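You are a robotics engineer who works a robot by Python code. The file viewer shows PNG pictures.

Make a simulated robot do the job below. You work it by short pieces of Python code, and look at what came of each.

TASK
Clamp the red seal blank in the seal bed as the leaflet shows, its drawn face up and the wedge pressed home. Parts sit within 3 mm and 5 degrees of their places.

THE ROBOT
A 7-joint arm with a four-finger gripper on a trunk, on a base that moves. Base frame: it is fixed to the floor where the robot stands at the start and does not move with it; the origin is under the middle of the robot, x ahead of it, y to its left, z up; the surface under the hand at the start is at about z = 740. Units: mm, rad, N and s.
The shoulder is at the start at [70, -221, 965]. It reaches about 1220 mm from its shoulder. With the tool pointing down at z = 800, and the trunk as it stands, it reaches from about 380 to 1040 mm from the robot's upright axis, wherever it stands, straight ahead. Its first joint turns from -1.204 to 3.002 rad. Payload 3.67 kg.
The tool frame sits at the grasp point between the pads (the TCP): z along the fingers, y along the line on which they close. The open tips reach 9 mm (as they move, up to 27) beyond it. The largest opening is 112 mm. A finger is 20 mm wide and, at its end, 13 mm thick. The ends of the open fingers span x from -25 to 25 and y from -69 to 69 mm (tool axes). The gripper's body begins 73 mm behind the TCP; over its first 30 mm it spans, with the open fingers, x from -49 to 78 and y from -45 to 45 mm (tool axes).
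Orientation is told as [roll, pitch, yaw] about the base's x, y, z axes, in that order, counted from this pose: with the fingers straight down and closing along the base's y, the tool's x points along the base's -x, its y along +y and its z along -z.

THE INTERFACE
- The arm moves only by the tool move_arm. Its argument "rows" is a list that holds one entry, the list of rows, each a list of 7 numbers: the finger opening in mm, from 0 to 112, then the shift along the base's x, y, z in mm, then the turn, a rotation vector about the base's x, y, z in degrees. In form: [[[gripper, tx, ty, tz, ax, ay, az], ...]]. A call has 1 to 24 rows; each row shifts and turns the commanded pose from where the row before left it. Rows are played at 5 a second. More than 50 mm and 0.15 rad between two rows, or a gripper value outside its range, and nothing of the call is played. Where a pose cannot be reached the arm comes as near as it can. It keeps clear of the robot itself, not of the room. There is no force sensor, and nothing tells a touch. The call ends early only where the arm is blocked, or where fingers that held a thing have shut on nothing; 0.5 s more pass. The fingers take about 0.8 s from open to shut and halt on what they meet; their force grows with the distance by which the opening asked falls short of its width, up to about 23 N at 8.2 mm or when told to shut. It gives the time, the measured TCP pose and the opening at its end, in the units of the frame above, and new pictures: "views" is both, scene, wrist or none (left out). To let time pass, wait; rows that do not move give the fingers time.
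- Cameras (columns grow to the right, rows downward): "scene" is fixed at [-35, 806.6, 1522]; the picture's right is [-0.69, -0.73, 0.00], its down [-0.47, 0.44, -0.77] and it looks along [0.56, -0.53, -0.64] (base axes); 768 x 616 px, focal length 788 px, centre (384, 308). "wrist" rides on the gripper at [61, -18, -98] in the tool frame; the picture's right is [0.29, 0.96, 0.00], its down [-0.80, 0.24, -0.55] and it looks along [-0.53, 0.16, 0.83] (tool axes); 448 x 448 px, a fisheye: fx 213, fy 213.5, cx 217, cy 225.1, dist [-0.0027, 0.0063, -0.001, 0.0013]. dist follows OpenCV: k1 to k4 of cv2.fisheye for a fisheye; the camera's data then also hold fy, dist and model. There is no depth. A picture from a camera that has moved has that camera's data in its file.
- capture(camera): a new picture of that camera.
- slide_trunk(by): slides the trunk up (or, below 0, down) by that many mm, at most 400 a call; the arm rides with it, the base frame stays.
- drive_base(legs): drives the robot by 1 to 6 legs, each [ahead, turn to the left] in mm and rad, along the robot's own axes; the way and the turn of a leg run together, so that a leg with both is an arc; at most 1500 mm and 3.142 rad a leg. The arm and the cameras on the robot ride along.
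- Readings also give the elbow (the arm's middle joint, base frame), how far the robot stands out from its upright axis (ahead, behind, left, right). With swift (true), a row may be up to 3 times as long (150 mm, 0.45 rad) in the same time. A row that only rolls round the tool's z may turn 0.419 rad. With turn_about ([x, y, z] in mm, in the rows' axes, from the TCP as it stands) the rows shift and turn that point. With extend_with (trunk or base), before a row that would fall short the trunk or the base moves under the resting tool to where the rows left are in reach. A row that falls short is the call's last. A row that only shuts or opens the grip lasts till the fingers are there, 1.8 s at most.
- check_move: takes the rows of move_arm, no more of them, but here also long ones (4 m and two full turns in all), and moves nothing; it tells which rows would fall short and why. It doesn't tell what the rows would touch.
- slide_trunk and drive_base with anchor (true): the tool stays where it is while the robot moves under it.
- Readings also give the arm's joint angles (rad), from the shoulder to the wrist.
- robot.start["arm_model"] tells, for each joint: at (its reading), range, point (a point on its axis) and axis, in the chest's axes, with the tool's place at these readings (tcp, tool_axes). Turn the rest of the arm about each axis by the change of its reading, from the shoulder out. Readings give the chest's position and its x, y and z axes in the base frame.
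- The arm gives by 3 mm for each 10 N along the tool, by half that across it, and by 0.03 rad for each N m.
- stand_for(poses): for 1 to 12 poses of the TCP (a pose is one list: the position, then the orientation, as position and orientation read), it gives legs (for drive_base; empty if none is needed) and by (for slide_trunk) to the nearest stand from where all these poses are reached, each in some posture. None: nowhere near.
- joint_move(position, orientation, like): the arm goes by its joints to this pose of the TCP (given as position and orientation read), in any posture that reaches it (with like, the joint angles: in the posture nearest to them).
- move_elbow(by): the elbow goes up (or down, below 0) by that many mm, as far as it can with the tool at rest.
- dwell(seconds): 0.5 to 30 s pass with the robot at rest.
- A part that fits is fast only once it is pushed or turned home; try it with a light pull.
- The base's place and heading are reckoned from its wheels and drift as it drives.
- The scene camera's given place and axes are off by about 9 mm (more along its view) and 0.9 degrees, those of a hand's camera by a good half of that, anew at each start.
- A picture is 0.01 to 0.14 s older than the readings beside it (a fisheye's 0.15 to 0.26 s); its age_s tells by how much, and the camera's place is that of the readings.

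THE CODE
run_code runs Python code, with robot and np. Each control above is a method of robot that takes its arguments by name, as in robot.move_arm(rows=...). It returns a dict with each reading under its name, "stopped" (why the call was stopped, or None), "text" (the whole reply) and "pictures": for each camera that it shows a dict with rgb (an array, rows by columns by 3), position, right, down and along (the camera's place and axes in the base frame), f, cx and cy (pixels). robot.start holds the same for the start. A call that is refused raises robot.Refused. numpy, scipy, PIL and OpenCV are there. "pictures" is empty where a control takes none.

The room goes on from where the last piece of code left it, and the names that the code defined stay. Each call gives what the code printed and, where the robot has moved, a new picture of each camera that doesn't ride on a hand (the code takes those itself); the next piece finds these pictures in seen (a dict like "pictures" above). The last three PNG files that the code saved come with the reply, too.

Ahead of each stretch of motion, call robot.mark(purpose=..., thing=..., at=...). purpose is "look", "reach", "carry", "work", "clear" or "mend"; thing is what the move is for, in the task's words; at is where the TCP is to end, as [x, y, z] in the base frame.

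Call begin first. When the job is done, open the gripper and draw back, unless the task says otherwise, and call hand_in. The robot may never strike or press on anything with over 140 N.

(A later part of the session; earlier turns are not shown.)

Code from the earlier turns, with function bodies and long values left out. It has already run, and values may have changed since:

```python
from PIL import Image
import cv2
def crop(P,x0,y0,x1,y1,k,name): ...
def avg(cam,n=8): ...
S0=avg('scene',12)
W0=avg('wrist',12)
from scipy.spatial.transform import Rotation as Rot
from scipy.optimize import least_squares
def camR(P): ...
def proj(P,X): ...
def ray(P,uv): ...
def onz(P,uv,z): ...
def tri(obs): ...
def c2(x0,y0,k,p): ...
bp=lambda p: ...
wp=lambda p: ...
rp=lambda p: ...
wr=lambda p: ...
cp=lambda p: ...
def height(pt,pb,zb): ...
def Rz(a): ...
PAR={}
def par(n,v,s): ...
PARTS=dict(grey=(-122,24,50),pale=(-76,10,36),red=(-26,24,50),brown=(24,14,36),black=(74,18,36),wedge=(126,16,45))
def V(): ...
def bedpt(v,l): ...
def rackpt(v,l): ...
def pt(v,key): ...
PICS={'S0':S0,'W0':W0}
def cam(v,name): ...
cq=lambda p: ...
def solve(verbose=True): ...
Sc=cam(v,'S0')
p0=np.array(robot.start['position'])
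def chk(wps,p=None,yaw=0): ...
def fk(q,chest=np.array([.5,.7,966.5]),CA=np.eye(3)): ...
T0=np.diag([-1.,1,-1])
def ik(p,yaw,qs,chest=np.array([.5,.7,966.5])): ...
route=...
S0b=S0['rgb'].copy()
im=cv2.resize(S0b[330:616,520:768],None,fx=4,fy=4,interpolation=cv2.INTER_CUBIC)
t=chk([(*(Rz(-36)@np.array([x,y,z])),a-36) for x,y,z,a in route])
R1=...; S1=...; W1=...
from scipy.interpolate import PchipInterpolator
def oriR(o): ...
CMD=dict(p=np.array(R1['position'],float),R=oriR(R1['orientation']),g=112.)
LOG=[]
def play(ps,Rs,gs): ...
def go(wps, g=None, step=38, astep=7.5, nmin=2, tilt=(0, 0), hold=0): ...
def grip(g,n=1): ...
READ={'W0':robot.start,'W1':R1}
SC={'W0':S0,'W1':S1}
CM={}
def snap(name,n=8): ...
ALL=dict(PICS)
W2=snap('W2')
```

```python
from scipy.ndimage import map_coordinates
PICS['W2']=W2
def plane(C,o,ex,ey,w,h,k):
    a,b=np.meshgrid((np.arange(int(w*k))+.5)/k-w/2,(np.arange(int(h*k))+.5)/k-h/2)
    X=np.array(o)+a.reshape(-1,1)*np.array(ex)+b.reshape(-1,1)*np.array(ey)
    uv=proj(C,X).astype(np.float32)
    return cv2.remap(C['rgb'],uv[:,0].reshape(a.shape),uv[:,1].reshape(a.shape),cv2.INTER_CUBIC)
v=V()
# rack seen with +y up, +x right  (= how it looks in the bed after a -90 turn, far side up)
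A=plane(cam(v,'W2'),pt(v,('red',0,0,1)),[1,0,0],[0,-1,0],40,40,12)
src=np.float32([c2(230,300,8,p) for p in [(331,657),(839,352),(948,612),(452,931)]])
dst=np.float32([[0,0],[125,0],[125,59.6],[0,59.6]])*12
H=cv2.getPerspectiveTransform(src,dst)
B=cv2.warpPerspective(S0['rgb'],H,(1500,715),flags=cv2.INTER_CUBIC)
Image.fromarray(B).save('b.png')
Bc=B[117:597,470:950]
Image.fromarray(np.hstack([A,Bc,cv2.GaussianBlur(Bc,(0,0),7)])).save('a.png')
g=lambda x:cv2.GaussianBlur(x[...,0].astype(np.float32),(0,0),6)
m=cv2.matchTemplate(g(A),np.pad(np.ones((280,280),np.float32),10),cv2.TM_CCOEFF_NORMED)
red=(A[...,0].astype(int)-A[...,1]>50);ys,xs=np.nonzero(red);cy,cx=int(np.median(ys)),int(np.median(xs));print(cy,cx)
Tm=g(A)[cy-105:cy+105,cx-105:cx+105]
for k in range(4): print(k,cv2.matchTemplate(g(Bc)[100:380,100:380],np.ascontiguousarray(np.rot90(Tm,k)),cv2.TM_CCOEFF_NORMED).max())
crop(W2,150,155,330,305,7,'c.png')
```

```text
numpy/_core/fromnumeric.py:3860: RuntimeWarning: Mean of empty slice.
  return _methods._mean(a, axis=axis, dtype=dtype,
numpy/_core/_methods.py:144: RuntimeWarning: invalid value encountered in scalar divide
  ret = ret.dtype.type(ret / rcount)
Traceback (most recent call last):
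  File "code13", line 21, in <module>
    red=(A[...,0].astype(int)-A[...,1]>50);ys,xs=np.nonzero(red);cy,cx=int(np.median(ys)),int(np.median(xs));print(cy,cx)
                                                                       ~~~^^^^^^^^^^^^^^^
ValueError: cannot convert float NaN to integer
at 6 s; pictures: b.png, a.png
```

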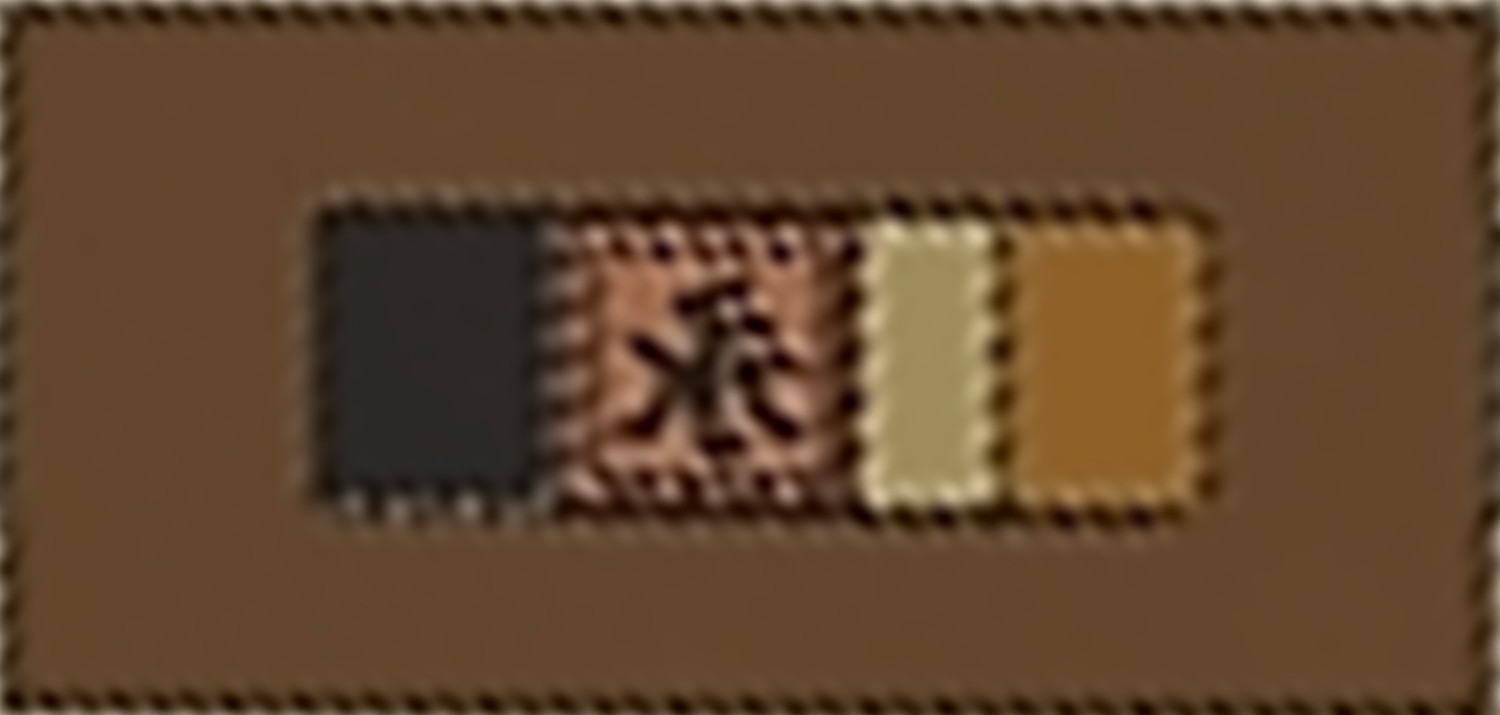

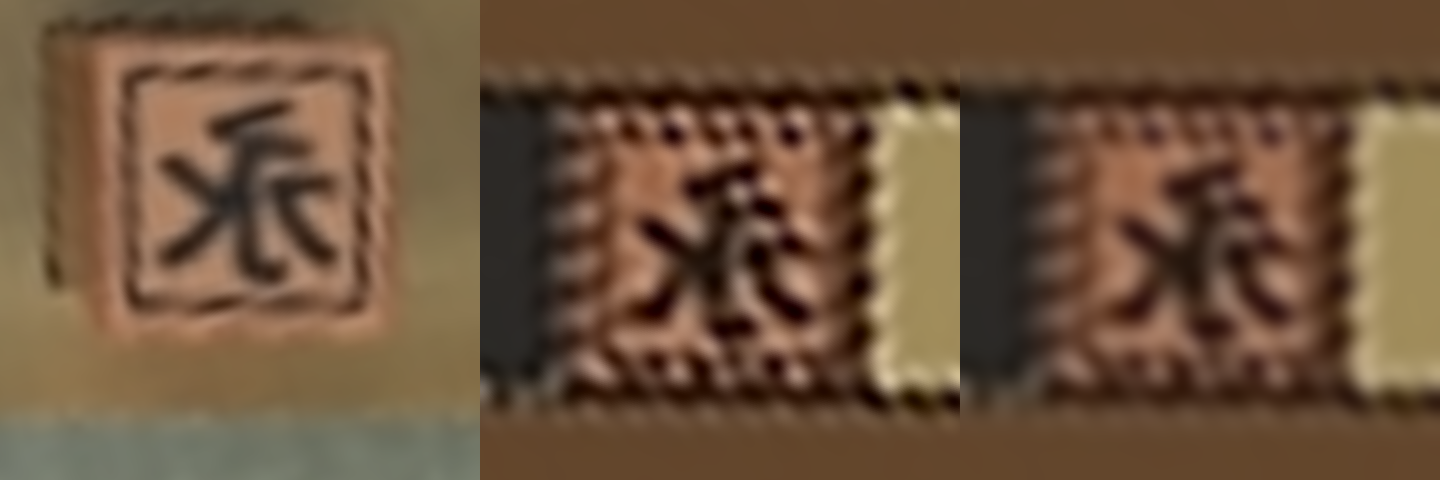

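```python
MR=camR(dict(right=[.2894,.9573,0],down=[-.797,.2411,-.5539],along=[-.5303,.16,.8325]));MP=np.array([61.,-18.3,-98])
def rv(a):
    return cv2.Rodrigues(np.radians(np.array(a,float)))[0]
def Rz(a):
    c,s=np.cos(np.radians(a)),np.sin(np.radians(a));return np.array([[c,-s,0],[s,c,0],[0,0,1.]])
NOM={};WID={};HELD={};STATE={};MASK={}
def addpose(n,sp=.45,sr=.12):
    r=READ[n];P=ALL[n];R1_=oriR(r['orientation'])@T0;R2_=camR(P).T@MR
    R=Rot.from_matrix([R1_,R2_]).mean().as_matrix()
    p2=P['position']-R@MP;NOM[n]=((np.array(r['position'])+p2)/2,R);WID[n]=r['width']
    print(n,'cam-derived minus read',p2-r['position'],np.degrees(Rot.from_matrix(R2_@R1_.T).as_rotvec()))
    for i in range(3): par(n+f'p{i}',0,sp);par(n+f'r{i}',0,sr)
    PICS[n]=P
g3=lambda v,n:np.array([v[n+'0'],v[n+'1'],v[n+'2']])
def tool(v,n):
    p,R=NOM[n];return p+g3(v,n+'p'),rv(g3(v,n+'r'))@R
def campose(v,n):
    if n[0]=='S':
        R=camR(S0);return S0['position']+R.T@g3(v,'sp'),rv(g3(v,'sr')).T@R
    p,R=tool(v,n);return p+R@(MP+g3(v,'wp')),rv(g3(v,'wr')).T@MR@R.T
def cam(v,n):
    Q=dict(SC['W'+n[1:]] if n[0]=='S' else ALL[n]);Q['position'],R=campose(v,n);Q['right'],Q['down'],Q['along']=R;return Q
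addpose('W0',2,.3);addpose('W1');addpose('W2')
par('padw',19.5,1);par('padc',15,.5);par('padL',38,4);par('tip112',8.5,1);par('tip44',25,2);par('gap',0,.5)
TIP={'W0':'tip112','W1':'tip112','W2':'tip44'}
CK=[(sx,sy,t) for t in (0,1) for sx in (-1,1) for sy in (-1,1)];CKa=np.array(CK,float)
def corners(v,o,n):
    w='W'+n[1:]
    if o[:3]=='pad':
        a=1 if o[3]=='n' else -1;b=1 if o[4]=='+' else -1;p,R=tool(v,w)
        L=np.c_[a*v['padc']+CKa[:,0]*v['padw']/2,b*((WID[w]+v['gap'])/2+1)+CKa[:,1],v[TIP[w]]-CKa[:,2]*v['padL']]
        return L@R.T+p
    if o[:2] in('h_','b_'):
        q=o[2:];Ht=v[q+'h']+v['pocket'];x=CKa[:,0]*v[q+'t']/2
        if q=='wedge': x=x-(CKa[:,0]>0)*(1-CKa[:,2])*v['taper']*Ht
        L=np.c_[x,CKa[:,1]*(v['pw']+v[q+'w'])/2,-(1-CKa[:,2])*Ht]@rv(g3(v,o+'r')).T+g3(v,o+'p')
        if o[0]=='h':
            p,R=tool(v,w);return L@(R@T0).T+p
        return L@Rz(v['ba']-90).T+[v['bx'],v['by'],v['zt']+v['bH']]
    return np.array([pt(v,(o,)+k) for k in CK])
EDGES=[(i,j) for i in range(8) for j in range(i+1,8) if np.sum(CKa[i]!=CKa[j])==1]
FACES=[[i for i in range(8) if CK[i][a]==s] for a,ss in ((0,(-1,1)),(1,(-1,1)),(2,(0,1))) for s in ss]
def planes(C):
    c=C.mean(0);N=[];D=[]
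    for f in FACES:
        n=np.cross(C[f[1]]-C[f[0]],C[f[2]]-C[f[0]]);n/=np.linalg.norm(n)
        if n@(C[f[0]]-c)<0:n=-n
        N.append(n);D.append(n@C[f[0]])
    return np.array(N),np.array(D)
def hidden(c,X,C,grow):
    N,D=planes(C);D=D+grow;d=X-c;a=d@N.T;b=D-N@c
    with np.errstate(all='ignore'): t=b/a
    t0=np.where(a<0,t,-1e9).max(1);t1=np.where(a>0,t,1e9).min(1)
    return (t0<t1)&(t0<1)&(t1>0)
def fingerboxes(v,n):
    w='W'+n[1:];p,R=tool(v,w);out=[];h=WID[w]/2;tip=v[TIP[w]]
    for a in(-1,1):
        for b in(-1,1):
            out.append(np.c_[a*15+CKa[:,0]*10,b*(h+6.5)+CKa[:,1]*6.5,tip-CKa[:,2]*40]@R.T+p)
            out.append(np.c_[a*15+CKa[:,0]*12.5,b*(h+10)+CKa[:,1]*8,tip-37-CKa[:,2]*16]@R.T+p)
            out.append(np.c_[a*15+CKa[:,0]*10,b*((h+7)*(1-CKa[:,2])+24*CKa[:,2])+CKa[:,1]*8,(tip-45)*(1-CKa[:,2])-75*CKa[:,2]]@R.T+p)
    out.append(np.c_[CKa[:,0]*33,CKa[:,1]*37,-73-CKa[:,2]*80]@R.T+p)
    if n[0]=='S':
        out.append(np.c_[60+CKa[:,0]*28,-18+CKa[:,1]*22,-85-CKa[:,2]*60]@R.T+p)
        out.append(np.c_[CKa[:,0]*50,CKa[:,1]*50,-150-CKa[:,2]*130]@R.T+p)
    return out
EM={};SKIP=set()
def measure(n,rng=2.5,thr=5):
    v=V();P=cam(v,n);c=P['position'];img=P['rgb'].astype(np.float32);objs=STATE[n]
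    CC={o:corners(v,o,n) for o in objs};FB=fingerboxes(v,n);out=[];Rc=camR(P)
    ds=np.arange(-rng-1,rng+1.01,.125)
    for o,C in CC.items():
        N,D=planes(C);front=(N@c-D)>0;cand=[]
        for (i,j) in EDGES:
            fs=[k for k,f in enumerate(FACES) if i in f and j in f]
            if o=='slot':
                if not(CK[i][2]==1 and CK[j][2]==1): continue
            elif not front[fs].any(): continue
            sil=o=='slot' or not front[fs].all()
            if (o in PARTS or o[:2]=='b_') and CK[i][2]==0 and CK[j][2]==0: continue
            if o[:3]=='pad':
                b=1 if o[4]=='+' else -1
                if not(CK[i][1]==-b and CK[j][1]==-b and sil and front[2 if b>0 else 3]) or (CK[i][2]==1 and CK[j][2]==1): continue
            if (n,o,i,j) in SKIP: continue
            # skip edges of faces seen nearly edge-on
            thin=False
            if o!='slot' and o[:3]!='pad':
                nn=np.cross(C[i]-c,C[j]-c);nn/=np.linalg.norm(nn)
                for k in fs:
                    if front[k]:
                        m=np.mean([C[a] for a in FACES[k] if a not in(i,j)],0)-c
                        if abs(nn@m)/np.linalg.norm(m)*P['f']<2.8: thin=True
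            if thin: continue
            u=proj(P,C[[i,j]]);Lp=np.linalg.norm(u[1]-u[0])
            if Lp<6: continue
            t=np.linspace(1.8/Lp,1-1.8/Lp,max(4,int(Lp-3)));X=C[i]+t[:,None]*(C[j]-C[i])
            ok=np.ones(len(t),bool);mm=np.linalg.norm(X[0]-c)/P['f']
            for o2,C2 in CC.items():
                if o2==o or o2=='slot' or o2[:3]=='pad' or (o=='slot' and o2=='bed'): continue
                ok&=~hidden(c,X,C2,2*mm if not(o[:2]=='b_' and o2[:2]=='b_') else .3)
            for k,C2 in enumerate(FB):
                if o[:3]=='pad' and k==3*((2 if o[3]=='n' else 0)+(1 if o[4]=='+' else 0)): continue
                ok&=~hidden(c,X,C2,1.5 if n[0]=='W' else 3)
            uv=proj(P,X);T=proj(P,X+(C[j]-C[i])*1e-3)-uv;T/=np.linalg.norm(T,axis=1)[:,None];Nn=np.c_[-T[:,1],T[:,0]]
            ok&=(uv>5).all(1)&(uv[:,0]<img.shape[1]-5)&(uv[:,1]<img.shape[0]-5)
            if n[0]=='W': ok&=np.hypot(uv[:,0]-217,uv[:,1]-225)<225
            idx=np.nonzero(ok)[0]
            if len(idx)<4: continue
            G=uv[idx,None,:]+ds[None,:,None]*Nn[idx,None,:]
            pr=cv2.remap(img,G[...,0].astype(np.float32),G[...,1].astype(np.float32),cv2.INTER_CUBIC)
            segs=np.array_split(np.arange(len(idx)),max(1,min(6,len(idx)//7)))
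            for sg in segs:
                m=pr[sg].mean(0);gr=np.linalg.norm(m[10:]-m[:-10],axis=1);dd=ds[5:-5]
                pk=[k for k in range(1,len(gr)-1) if gr[k]>=gr[k-1] and gr[k]>gr[k+1] and gr[k]>thr and abs(dd[k])<=rng]
                if not pk: continue
                k=max(pk,key=lambda k:gr[k]*np.exp(-.5*(dd[k]/rng)**2))
                d=dd[k]+.125*.5*(gr[k-1]-gr[k+1])/(gr[k-1]-2*gr[k]+gr[k+1])
                a=idx[sg[len(sg)//2]];q=uv[a]+d*Nn[a]
                out.append((o,i,j,Rc@ray(P,q),np.hypot(.2,3/gr[k]),q))
    EM[n]=out
def picres(v,n):
    c,R=campose(v,n);E=EM[n];CC={o:corners(v,o,n) for o in {e[0] for e in E}}
    A=np.array([CC[e[0]][e[1]] for e in E])-c;B=np.array([CC[e[0]][e[2]] for e in E])-c
    N=np.cross(A,B);N/=np.linalg.norm(N,axis=1)[:,None]
    return np.sum((N@R.T)*np.array([e[3] for e in E]),1)*(788 if n[0]=='S' else 213)/np.array([e[4] for e in E])
class Spy(dict):
    def __getitem__(s,k): s.used.add(k);return dict.__getitem__(s,k)
def fit(it=3):
    global COV,NAMES
    NAMES=names=list(PAR);ix={n:i for i,n in enumerate(names)};mu=np.array([PAR[n][1] for n in names]);sg=np.array([PAR[n][2] for n in names])
    for _ in range(it):
        v=V();x=np.array([v[n] for n in names]);Hh=np.diag(1/sg**2);b=-(x-mu)/sg**2
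        for n in EM:
            if not EM[n]: continue
            s=Spy(v);s.used=set();r=picres(s,n);us=sorted(s.used);J=np.zeros((len(r),len(us)))
            for k,u in enumerate(us):
                v[u]+=1e-4;J[:,k]=(picres(v,n)-r)/1e-4;v[u]-=1e-4
            w=1/(1+(r/max(2,2.5*np.median(abs(r))))**2);I=[ix[u] for u in us]
            Hh[np.ix_(I,I)]+=J.T@(J*w[:,None]);b[I]-=J.T@(w*r)
        COV=np.linalg.inv(Hh);x=x+COV@b
        for n,a in zip(names,x): PAR[n][0]=a
def rep(pre=None):
    v=V();print({n:(len(EM[n]),round(float(np.median(abs(picres(v,n)))*1.48),2)) for n in EM if EM[n]})
    print('; '.join(f'{n} {v[n]:.2f}±{np.sqrt(COV[i,i]):.2f}' for i,n in enumerate(NAMES) if pre is None or n.startswith(tuple(pre))))
def show(n,box,k,fn,objs=None,gain=1):
    v=V();P=cam(v,n);x0,y0,x1,y1=box;im=cv2.resize(P['rgb'][y0:y1,x0:x1],None,fx=k,fy=k,interpolation=cv2.INTER_CUBIC)
    im=(255*(im/255.)**(1/gain)).astype(np.uint8)
    f=lambda u:np.int32(np.round(((u+.5-[x0,y0])*k-.5)*16))
    for o in objs or STATE[n]:
        C=corners(v,o,n);N,D=planes(C);front=(N@P['position']-D)>0
        for i,j in EDGES:
            if o=='slot' and not(CK[i][2] and CK[j][2]): continue
            if any(front[q] for q,F in enumerate(FACES) if i in F and j in F):
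                cv2.polylines(im,[f(proj(P,np.linspace(C[i],C[j],12)))],False,(0,255,255),1,cv2.LINE_AA,4)
    for e in EM.get(n,[]): cv2.circle(im,tuple(int(a) for a in f(e[5])),36,(255,0,0),-1,cv2.LINE_AA,4)
    Image.fromarray(im).save(fn)
PADS=['padn+','padn-','padf+','padf-'];BASE=['bed','slot','rack']
for n in ('S0','W0','W1','W2'): STATE[n]=BASE+list(PARTS)+PADS
STATE['S2']=PADS
for i in range(3): PAR[f'wp{i}']=[0,0,4]
import time;t=time.time()
for rg in (5,3,2,1.5):
    for n in STATE: measure(n,rg if n!='S0' else min(rg,2))
    fit(2)
rep();print(time.time()-t)
show('W2',(140,0,448,310),4,'a.png');show('W1',(0,30,340,340),4,'b.png');show('S0',(320,30,600,520),3,'c.png')
```

```text
W0 cam-derived minus read [-1.3  -0.06  0.99] [ 0.05 -0.    0.  ]
W1 cam-derived minus read [-0.86  1.16  0.28] [ 0.01  0.03 -0.  ]
W2 cam-derived minus read [-0.02  1.56  0.24] [ 0.01  0.1  -0.08]
{'S0': (154, 0.48), 'W0': (87, 0.78), 'W1': (72, 0.78), 'W2': (71, 1.24), 'S2': (3, 2.91)}
sp0 8.45±1.84; sr0 -0.10±0.06; wp0 3.81±0.59; wr0 0.45±0.12; sp1 6.77±1.35; sr1 -1.87±0.09; wp1 -2.02±0.25; wr1 -0.13±0.10; sp2 1.72±1.90; sr2 -0.63±0.09; wp2 -1.63±0.89; wr2 0.07±0.08; zt 742.18±1.16; bx 417.54±0.77; by 389.28±0.57; ba 0.55±0.12; bL 123.92±0.28; bW 59.60±0.17; bH 44.81±0.23; sL 70.60±0.28; sW 25.68±0.15; so 0.32±0.14; sD 35.00±4.00; rx 572.30±0.79; ry 57.55±0.52; ra 0.49±0.12; rL 307.86±0.76; rW 54.44±0.21; rH 19.44±0.22; pw 24.05±0.31; greyu -123.55±0.39; greyv -0.14±0.23; greyt 23.22±0.19; greyh 46.72±0.40; greyw -0.48±0.41; greya 0.28±0.55; paleu -73.57±0.33; palev -0.54±0.22; palet 11.37±0.26; paleh 34.70±0.35; palew 0.37±0.39; palea 0.05±0.54; redu -24.75±0.29; redv 0.30±0.17; redt 24.21±0.21; redh 49.29±0.36; redw -0.13±0.34; reda -0.30±0.44; brownu 25.00±0.37; brownv 0.31±0.31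; brownt 15.53±0.34; brownh 35.84±0.45; brownw 0.04±0.40; browna -0.10±0.65; blacku 74.93±0.45; blackv -0.18±0.36; blackt 19.59±0.36; blackh 35.55±0.49; blackw -0.08±0.40; blacka 0.05±0.65; wedgeu 127.05±0.57; wedgev 0.88±0.42; wedget 16.72±0.40; wedgeh 44.65±0.55; wedgew 0.30±0.41; wedgea 0.08±0.63; taper 0.13±0.02; tc1x 330.00±100.00; tc1y -70.00±100.00; W0p0 -1.68±0.66; W0r0 0.09±0.11; W0p1 2.59±0.65; W0r1 -0.42±0.12; W0p2 1.38±0.56; W0r2 0.19±0.08; W1p0 0.12±0.42; W1r0 0.09±0.10; W1p1 -0.36±0.43; W1r1 -0.09±0.10; W1p2 -0.21±0.42; W1r2 -0.16±0.08; W2p0 -0.01±0.42; W2r0 -0.16±0.09; W2p1 0.24±0.43; W2r1 0.27±0.10; W2p2 0.12±0.42; W2r2 0.00±0.08; padw 19.08±0.98; padc 16.24±0.09; padL 38.00±4.00; tip112 8.45±0.85; tip44 25.85±0.88; gap 3.28±0.21
5.505169630050659
at 6 s; pictures: a.png, b.png, c.png
```

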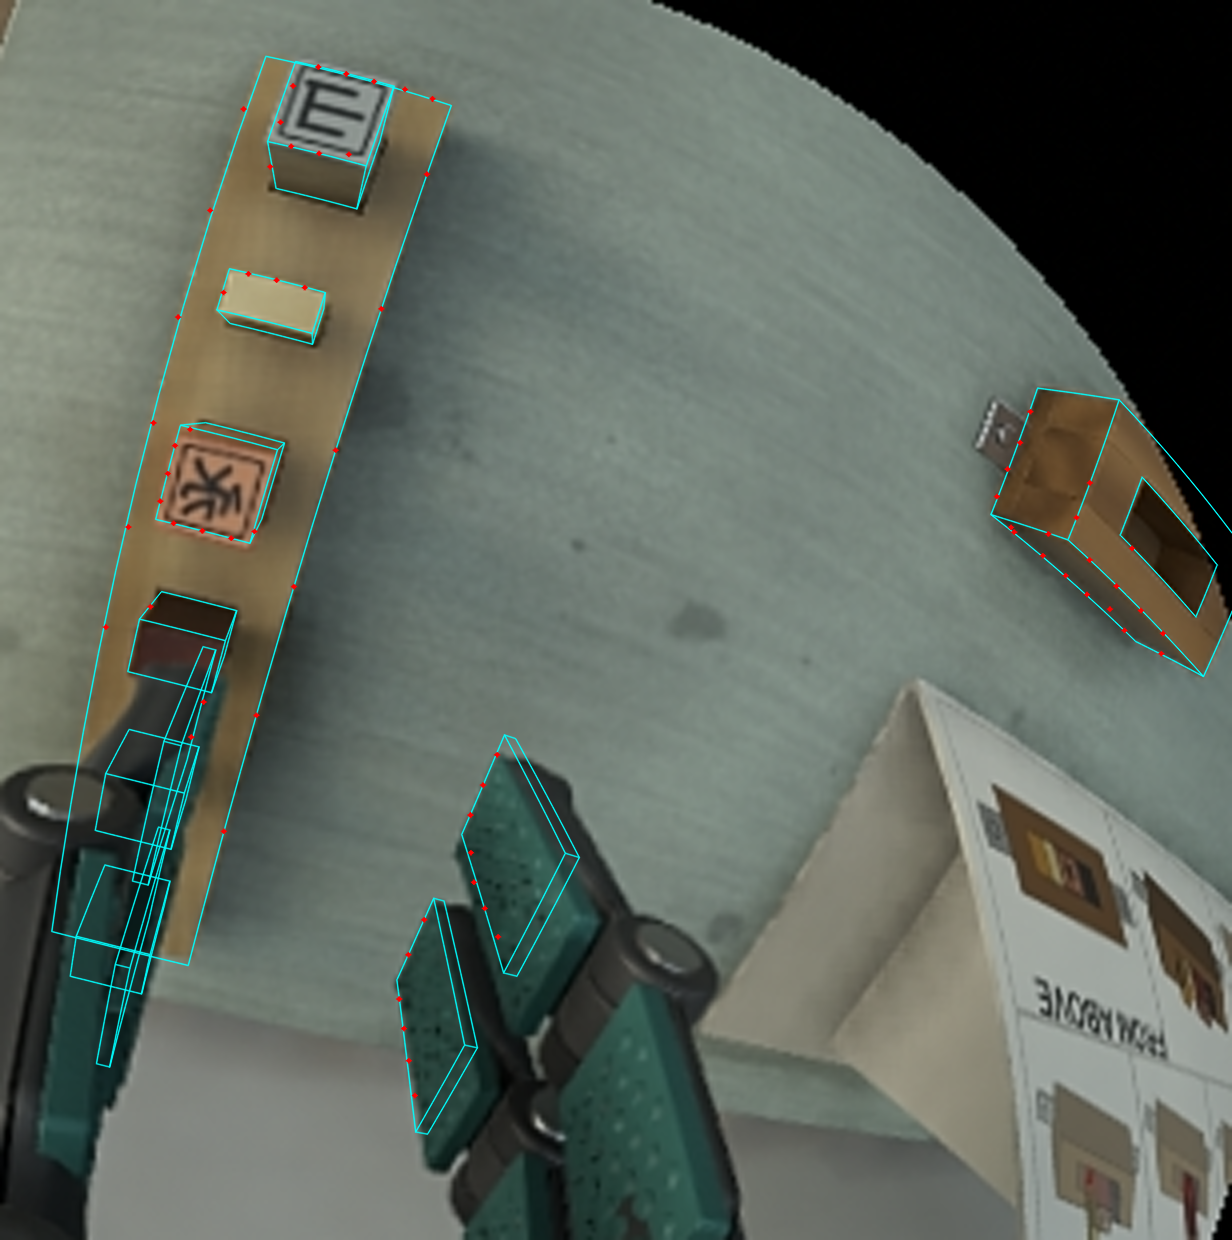

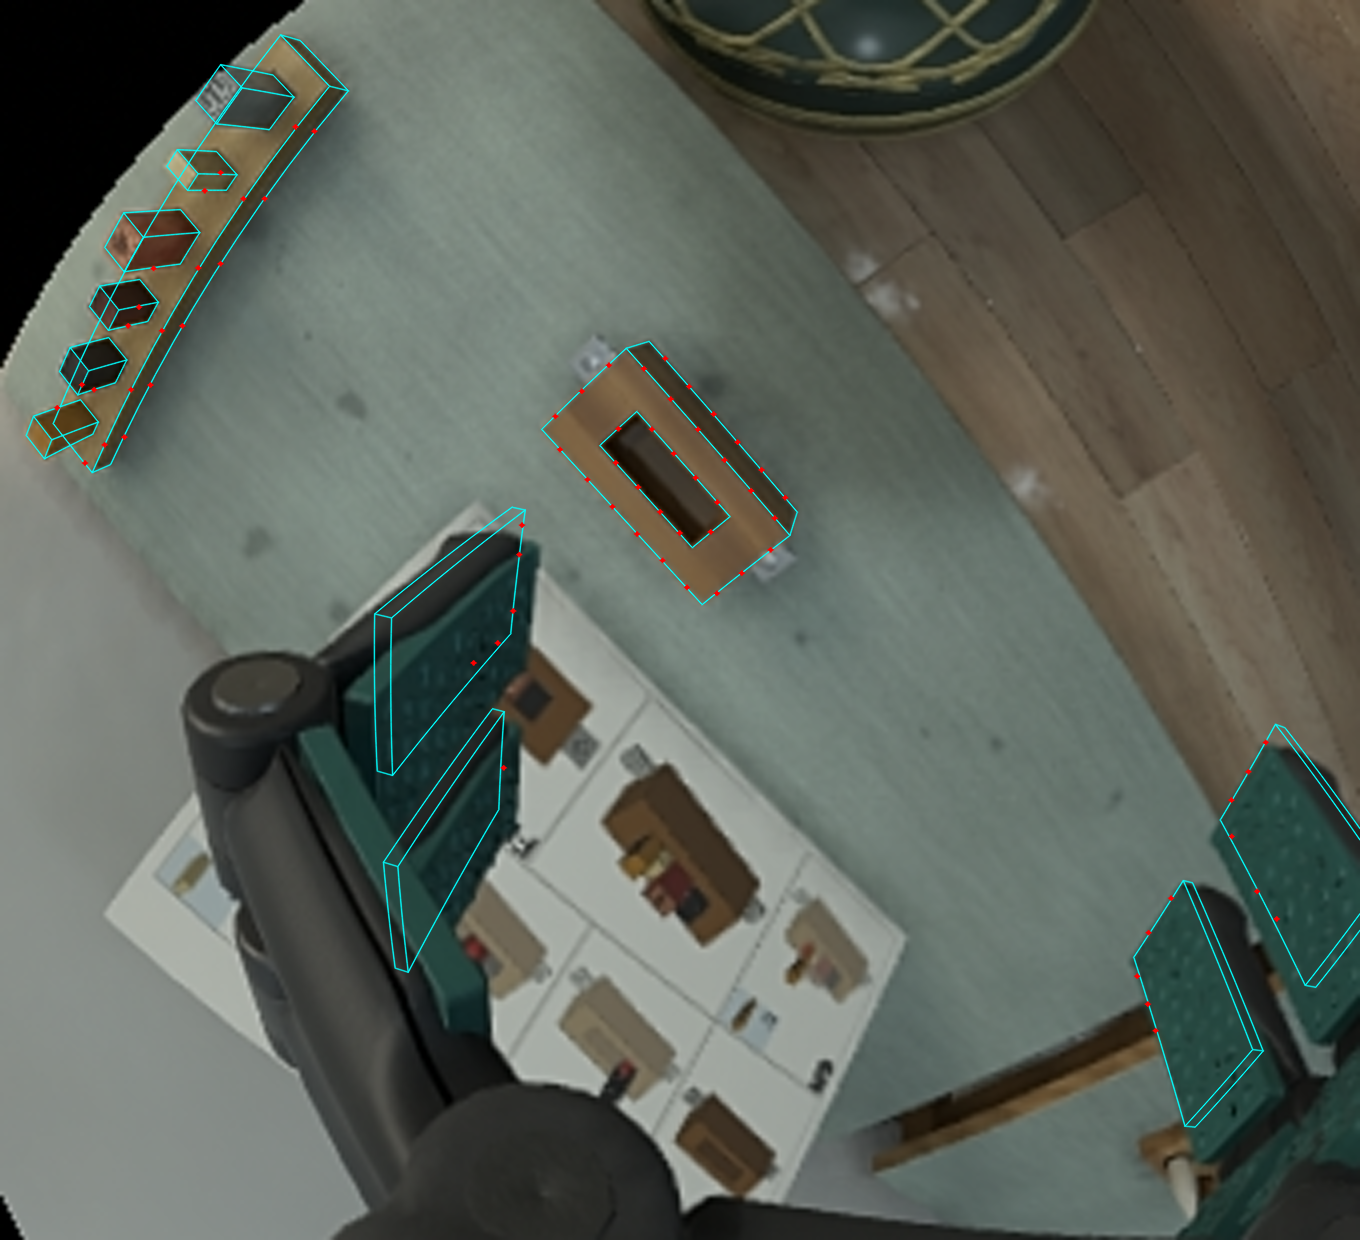

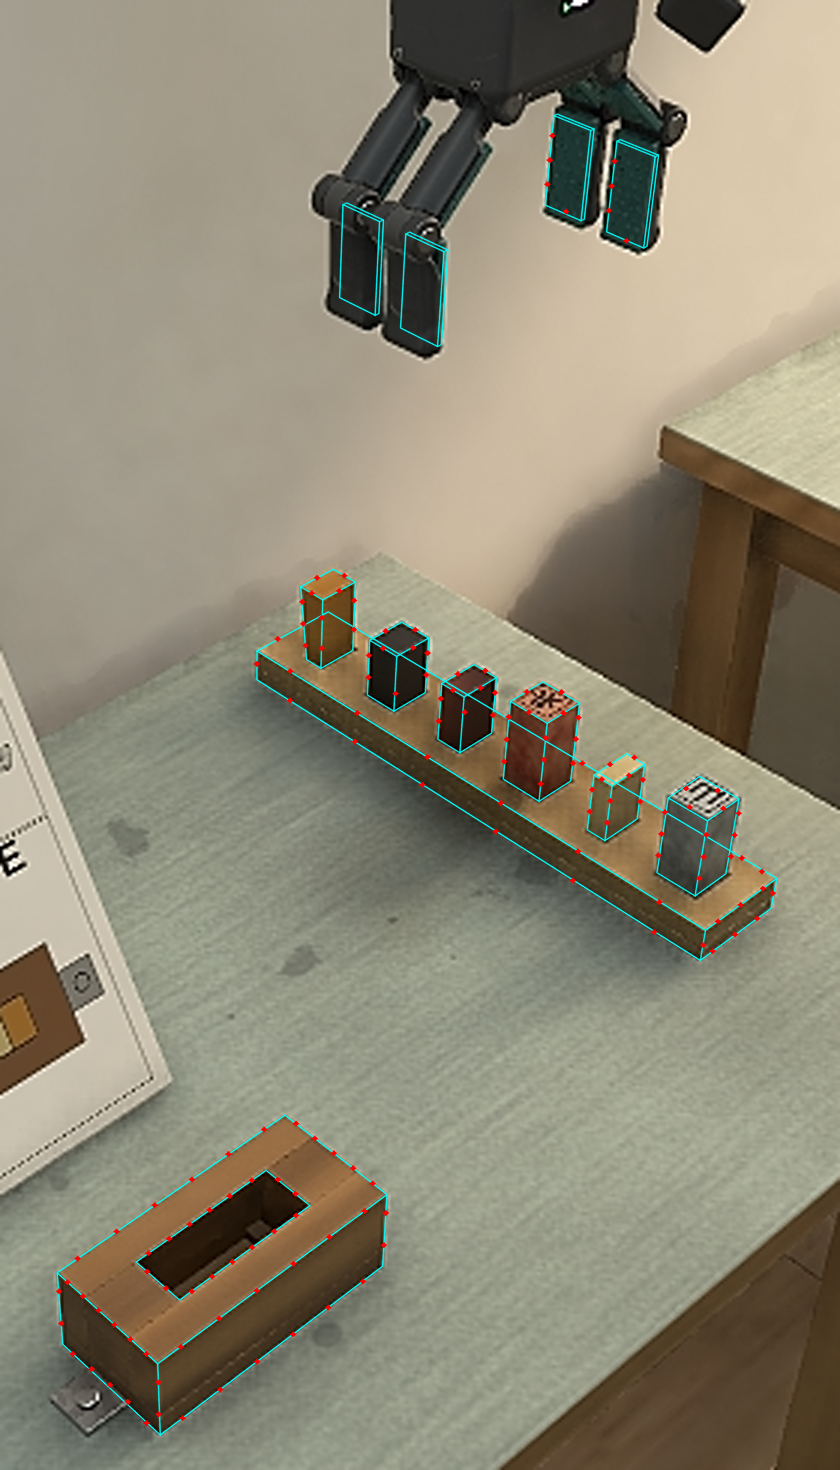

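```python
fb=lambda p:c2(70,150,9,p);fc=lambda p:c2(275,205,9,p)
PO=[((1,1,-1,0),fb((583,150))),((1,-1,-1,0),fb((555,428))),((1,1,-1,1),fb((210,497))),((-1,1,-1,0),fb((541,555))),((-1,-1,-1,0),fb((531,778))),
((1,1,1,0),fc((372,103))),((1,-1,1,0),fc((250,310))),((1,1,1,1),fc((678,548))),((1,-1,1,1),fc((482,768))),((-1,1,1,0),fc((188,415))),((-1,-1,1,0),fc((69,592))),((-1,1,1,1),fc((385,885))),((-1,-1,1,1),fc((222,1040)))]
def rr(x):
    Q=dict(W0);Q['position']=MP+x[:3];Q['right'],Q['down'],Q['along']=rv(x[3:6]).T@MR
    X=[[a*x[6]+s*x[7]/2,b*56,x[9]-t*x[8]] for (a,s,b,t),_ in PO]
    return np.r_[(proj(Q,X)-[p for _,p in PO]).ravel()/.5,x[:3]/5,x[3:6]/.6,(x[9]-8.7)/.4]
s=least_squares(rr,[0,0,0,0,0,0,15,20,38,9]);print(s.x,np.sqrt(np.diag(np.linalg.inv(s.jac.T@s.jac))),s.fun)
for i in range(3): PAR[f'wp{i}'][0]=s.x[i];PAR[f'wr{i}'][0]=s.x[3+i]
for n,a in zip(('padc','padw','padL'),s.x[6:]): PAR[n][0]=a
par('tip112',8.7,.4);PAR['gap'][0]=0;PAR['tip44'][0]=25
keep={n:[e for e in EM[n] if e[0][:3]!='pad' and e[0]!='grey'] for n in EM}
for n in ('W0','W1','W2'):
    measure(n,2);keep[n]+=[e for e in EM[n] if e[0][:3]=='pad']
EM.update(keep);fit(5)
for n in ('S0','W0','W1','W2','W3','W4','W5'):
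    for i,j in EDGES:
        if CK[i][2] and CK[j][2]: SKIP.add((n,'grey',i,j));SKIP.add((n,'red',i,j))
for rg in (2.5,2,1.5):
    for n in STATE: measure(n,rg)
    fit(2)
rep()
show('W2',(140,0,448,310),4,'a.png');show('W1',(0,30,370,340),3,'b.png');show('S2',(420,120,540,260),8,'c.png')
```

```text
[ 5.81 -3.64 -0.38  0.55 -0.07  0.67 14.64 18.95 45.13  8.7 ] [0.4  0.6  0.6  0.24 0.25 0.08 0.11 0.21 0.29 0.4 ] [-0.96 -0.08 -1.34 -1.26  2.74  0.66 -0.61  0.29 -1.08 -0.74  0.25 -0.94  0.43 -0.01 -1.55 -1.94 -0.5   1.79  0.14 -0.1   2.3  -1.13 -0.37  0.1
  0.31  3.13  1.16 -0.73 -0.08  0.91 -0.11  1.11  0.01]
{'S0': (146, 0.42), 'W0': (90, 0.65), 'W1': (84, 0.59), 'W2': (60, 0.77), 'S2': (3, 0.69)}
sp0 4.58±1.68; sr0 -0.31±0.06; wp0 7.35±0.53; wr0 -0.36±0.09; sp1 3.20±1.19; sr1 -1.75±0.09; wp1 -4.07±0.21; wr1 -0.21±0.09; sp2 -1.47±1.81; sr2 -0.65±0.08; wp2 -0.81±0.44; wr2 0.23±0.04; zt 739.55±0.91; bx 419.66±0.74; by 389.85±0.55; ba 0.39±0.11; bL 124.59±0.28; bW 59.85±0.17; bH 45.28±0.23; sL 71.00±0.28; sW 25.77±0.15; so 0.27±0.14; sD 35.00±4.00; rx 574.25±0.79; ry 56.82±0.52; ra 0.41±0.11; rL 309.00±0.75; rW 54.58±0.20; rH 19.67±0.21; pw 24.42±0.33; greyu -124.78±0.42; greyv 0.26±0.28; greyt 24.77±0.36; greyh 50.00±3.00; greyw -0.17±0.53; greya 0.10±0.63; paleu -74.71±0.32; palev 0.09±0.21; palet 11.63±0.26; paleh 36.11±0.34; palew 0.37±0.39; palea 0.04±0.53; redu -24.75±0.50; redv 0.12±0.55; redt 24.42±0.38; redh 50.00±3.00; redw -0.00±0.48; reda 0.14±0.61; brownu 25.17±0.33; brownv 0.02±0.25; brownt 15.47±0.33; brownh 35.75±0.41; brownw 0.16±0.41; browna 0.17±0.62; blacku 75.21±0.45; blackv -0.27±0.36; blackt 19.75±0.36; blackh 35.51±0.50; blackw -0.43±0.41; blacka 0.17±0.65; wedgeu 127.62±0.57; wedgev 0.86±0.42; wedget 16.75±0.40; wedgeh 44.50±0.54; wedgew 0.16±0.42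; wedgea 0.12±0.63; taper 0.13±0.02; tc1x 330.00±100.00; tc1y -70.00±100.00; W0p0 -0.53±0.66; W0r0 -0.03±0.10; W0p1 3.52±0.69; W0r1 -0.12±0.11; W0p2 -0.44±0.53; W0r2 0.23±0.08; W1p0 -0.02±0.42; W1r0 -0.05±0.09; W1p1 -0.15±0.43; W1r1 0.02±0.09; W1p2 0.11±0.42; W1r2 -0.02±0.07; W2p0 0.06±0.42; W2r0 -0.00±0.09; W2p1 -0.03±0.43; W2r1 -0.16±0.10; W2p2 -0.07±0.41; W2r2 -0.10±0.08; padw 19.55±0.97; padc 14.86±0.05; padL 38.00±4.00; tip112 8.65±0.39; tip44 26.27±0.45; gap 0.47±0.16
at 6 s; pictures: a.png, b.png, c.png
```

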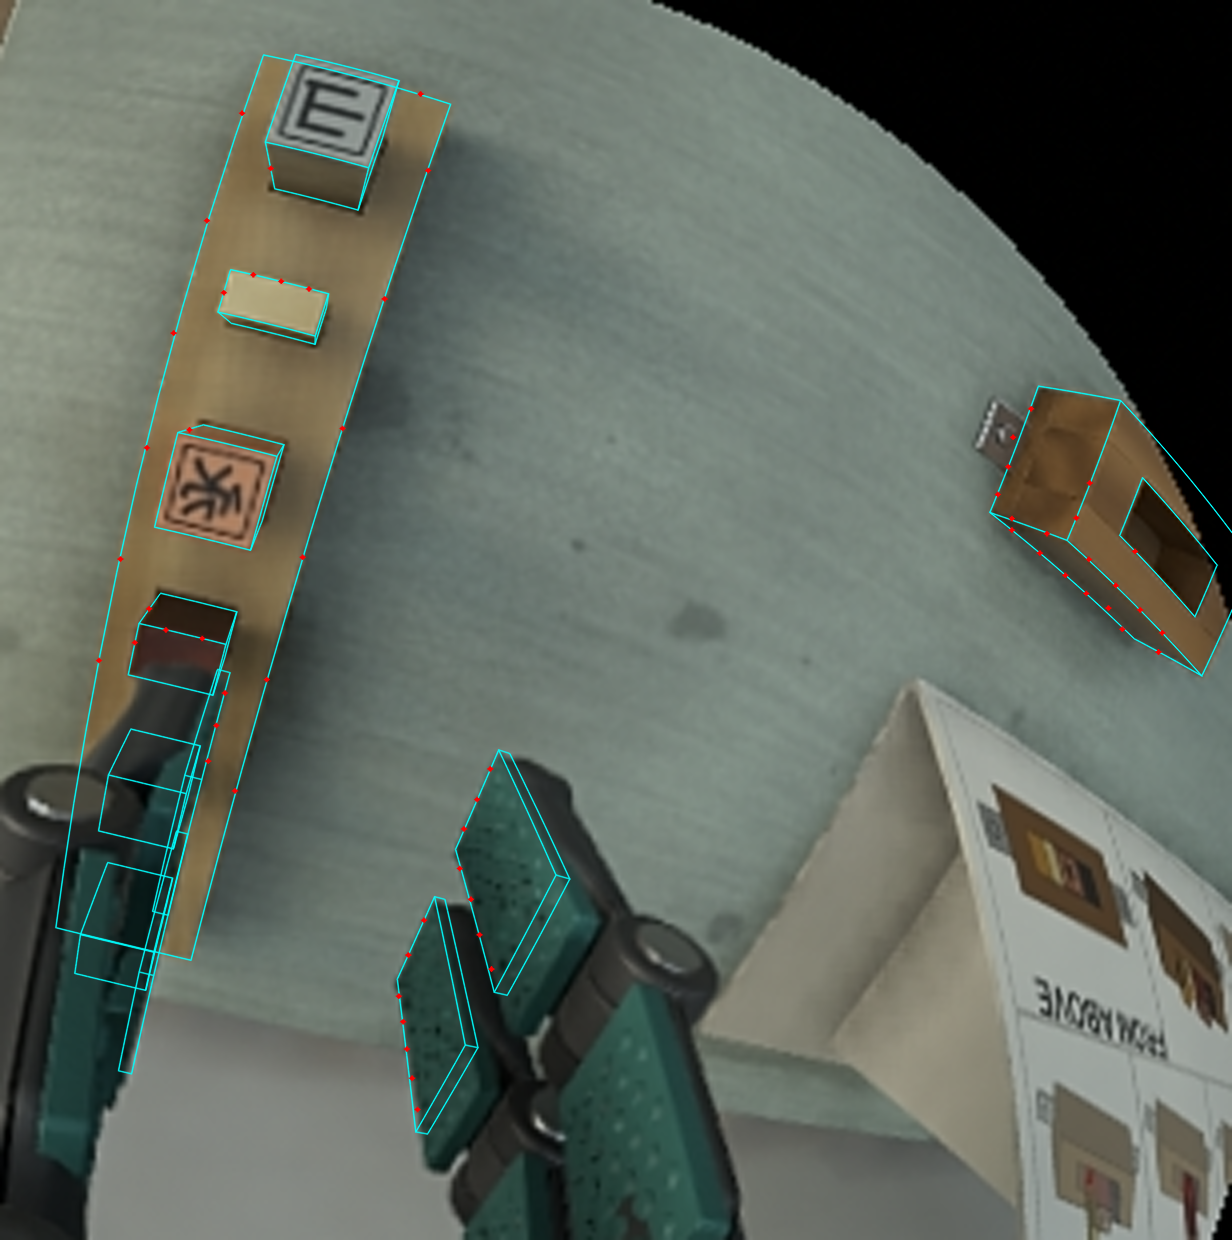

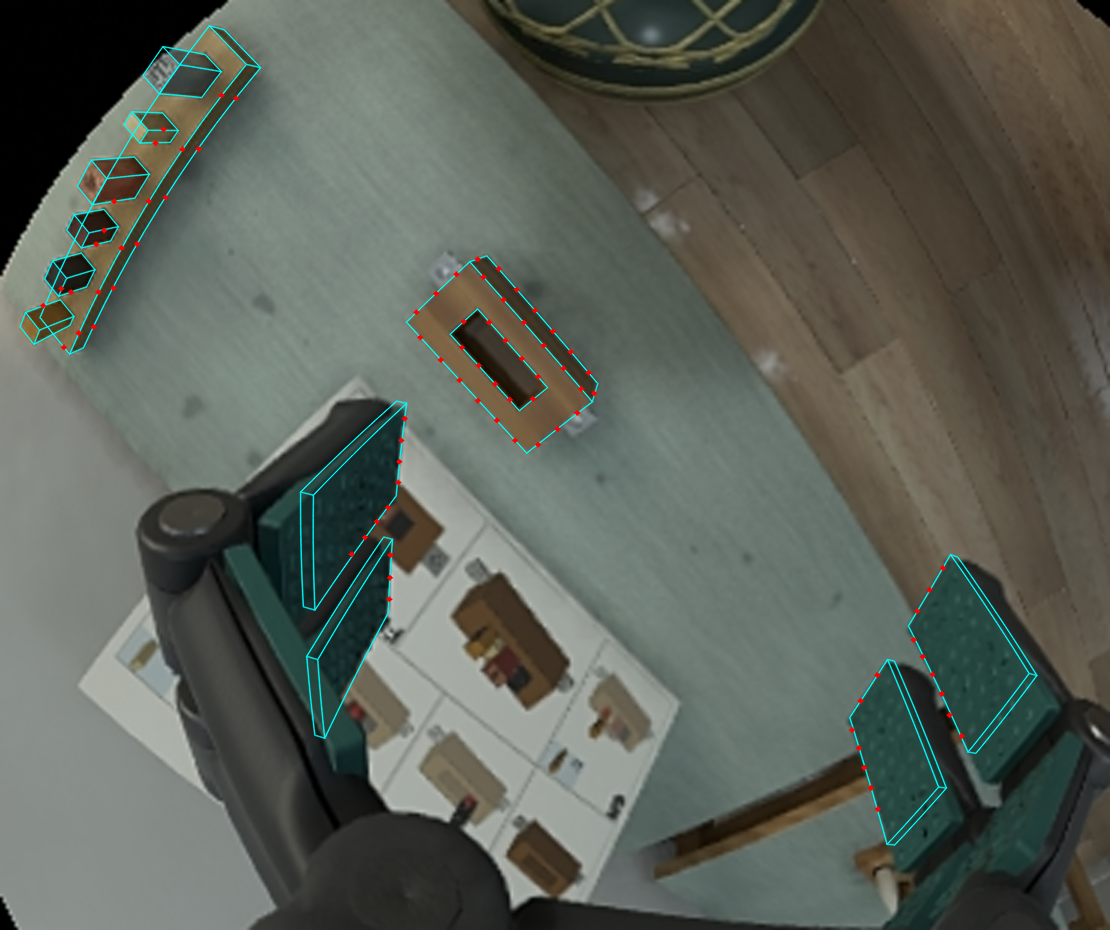

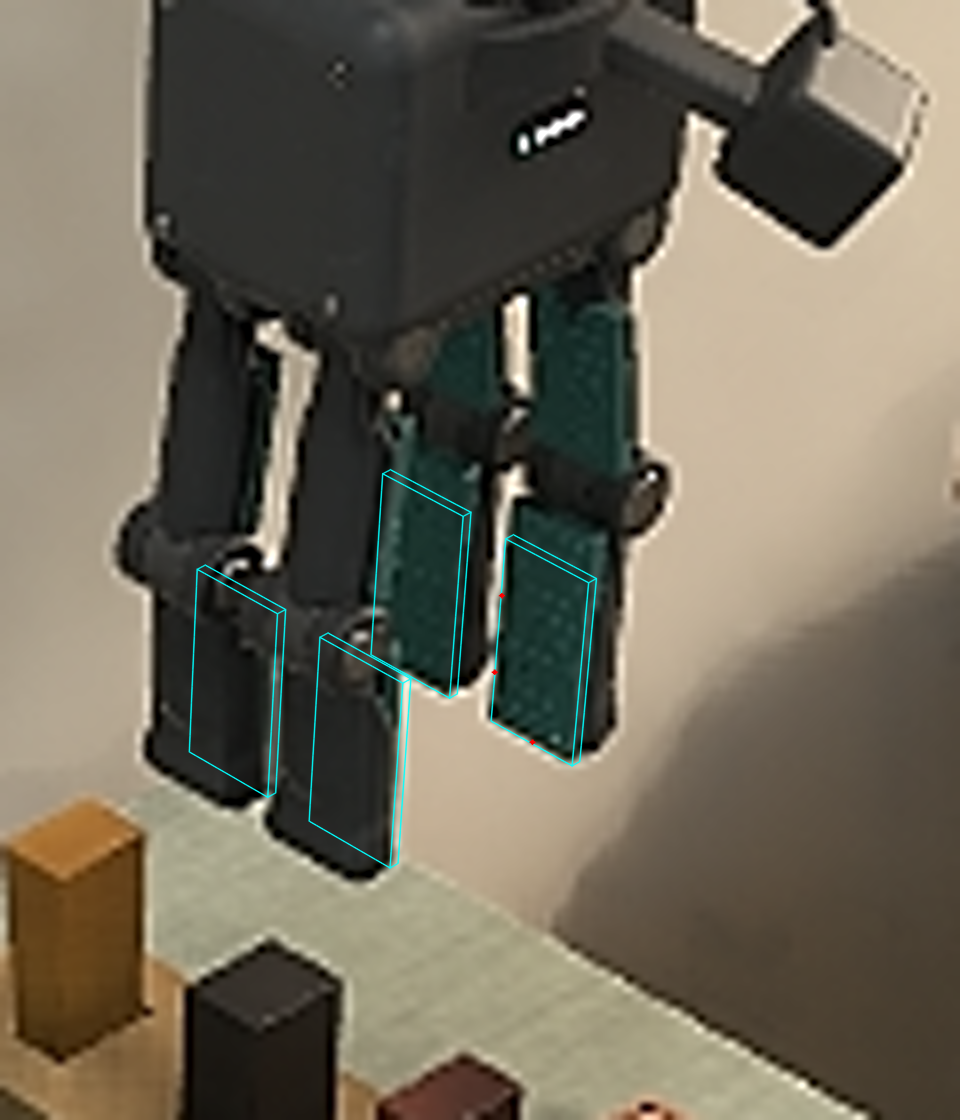

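```python
par('padL',45,.3);par('padw',19.3,.3);fit(2);v=V()
B=pt(v,('black',0,0,1));print(B)
r=go([(B[0]+10,B[1]+3,868,.4),(B[0]+15.5,B[1],836,.4)],step=28,hold=1)
W3=snap('W3');addpose('W3');TIP['W3']='tip44';STATE['W3']=['rack']+list(PARTS)+PADS;STATE['S3']=PADS
for rg in (3,2,1.5):
    for n in ('W3','S3'): measure(n,rg)
    fit(2)
rep(['w','r','bl','W3','tip','zt'])
v=V();p,R=tool(v,'W3');print(p,'black in tool',R.T@(pt(v,('black',0,0,1))-p))
show('W3',(140,40,330,300),5,'a.png');show('S3',(400,170,520,290),8,'c.png')
```

```text
[649.35  57.07 794.76]
cmd [664.85  57.07 836.  ] [0.  0.  0.4] | read [664.7, 58.2, 835.9] [-0.17  0.06  0.17] w 44.2 q [2.829, 0.641, 0.096, 2.192, -0.899, -0.869, 1.204] chest [0.9, 0.3, 966.0] stopped None
W3 cam-derived minus read [-0.87 -0.12  0.09] [-0.02  0.17 -0.16]
{'S0': (146, 0.42), 'W0': (90, 0.67), 'W1': (84, 0.57), 'W2': (60, 0.8), 'S2': (3, 0.78), 'W3': (68, 0.66), 'S3': (3, 1.03)}
wp0 7.63±0.25; wr0 -0.39±0.09; wp1 -4.32±0.19; wr1 -0.14±0.08; wp2 -1.03±0.43; wr2 0.23±0.04; zt 738.51±0.65; rx 574.50±0.44; ry 56.52±0.35; ra 0.41±0.09; rL 309.49±0.56; rW 54.68±0.13; rH 19.62±0.21; redu -24.75±0.34; redv 0.22±0.26; redt 24.57±0.35; redh 50.00±3.00; redw 0.10±0.42; reda 0.62±0.41; blacku 74.87±0.24; blackv 0.25±0.11; blackt 19.53±0.13; blackh 36.18±0.28; blackw -0.13±0.34; blacka 0.14±0.38; wedgeu 128.06±0.33; wedgev 0.37±0.18; wedget 16.49±0.20; wedgeh 43.83±0.33; wedgew -0.11±0.40; wedgea -0.09±0.54; tip112 8.62±0.39; tip44 26.69±0.43; W3p0 -0.16±0.35; W3r0 0.05±0.11; W3p1 -0.08±0.35; W3r1 -0.05±0.11; W3p2 0.66±0.36; W3r2 0.07±0.08
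[664.11  58.06 836.6 ] black in tool [14.68 -0.62 42.32]
at 8 s; pictures: scene, w.png, a.png, c.png
```

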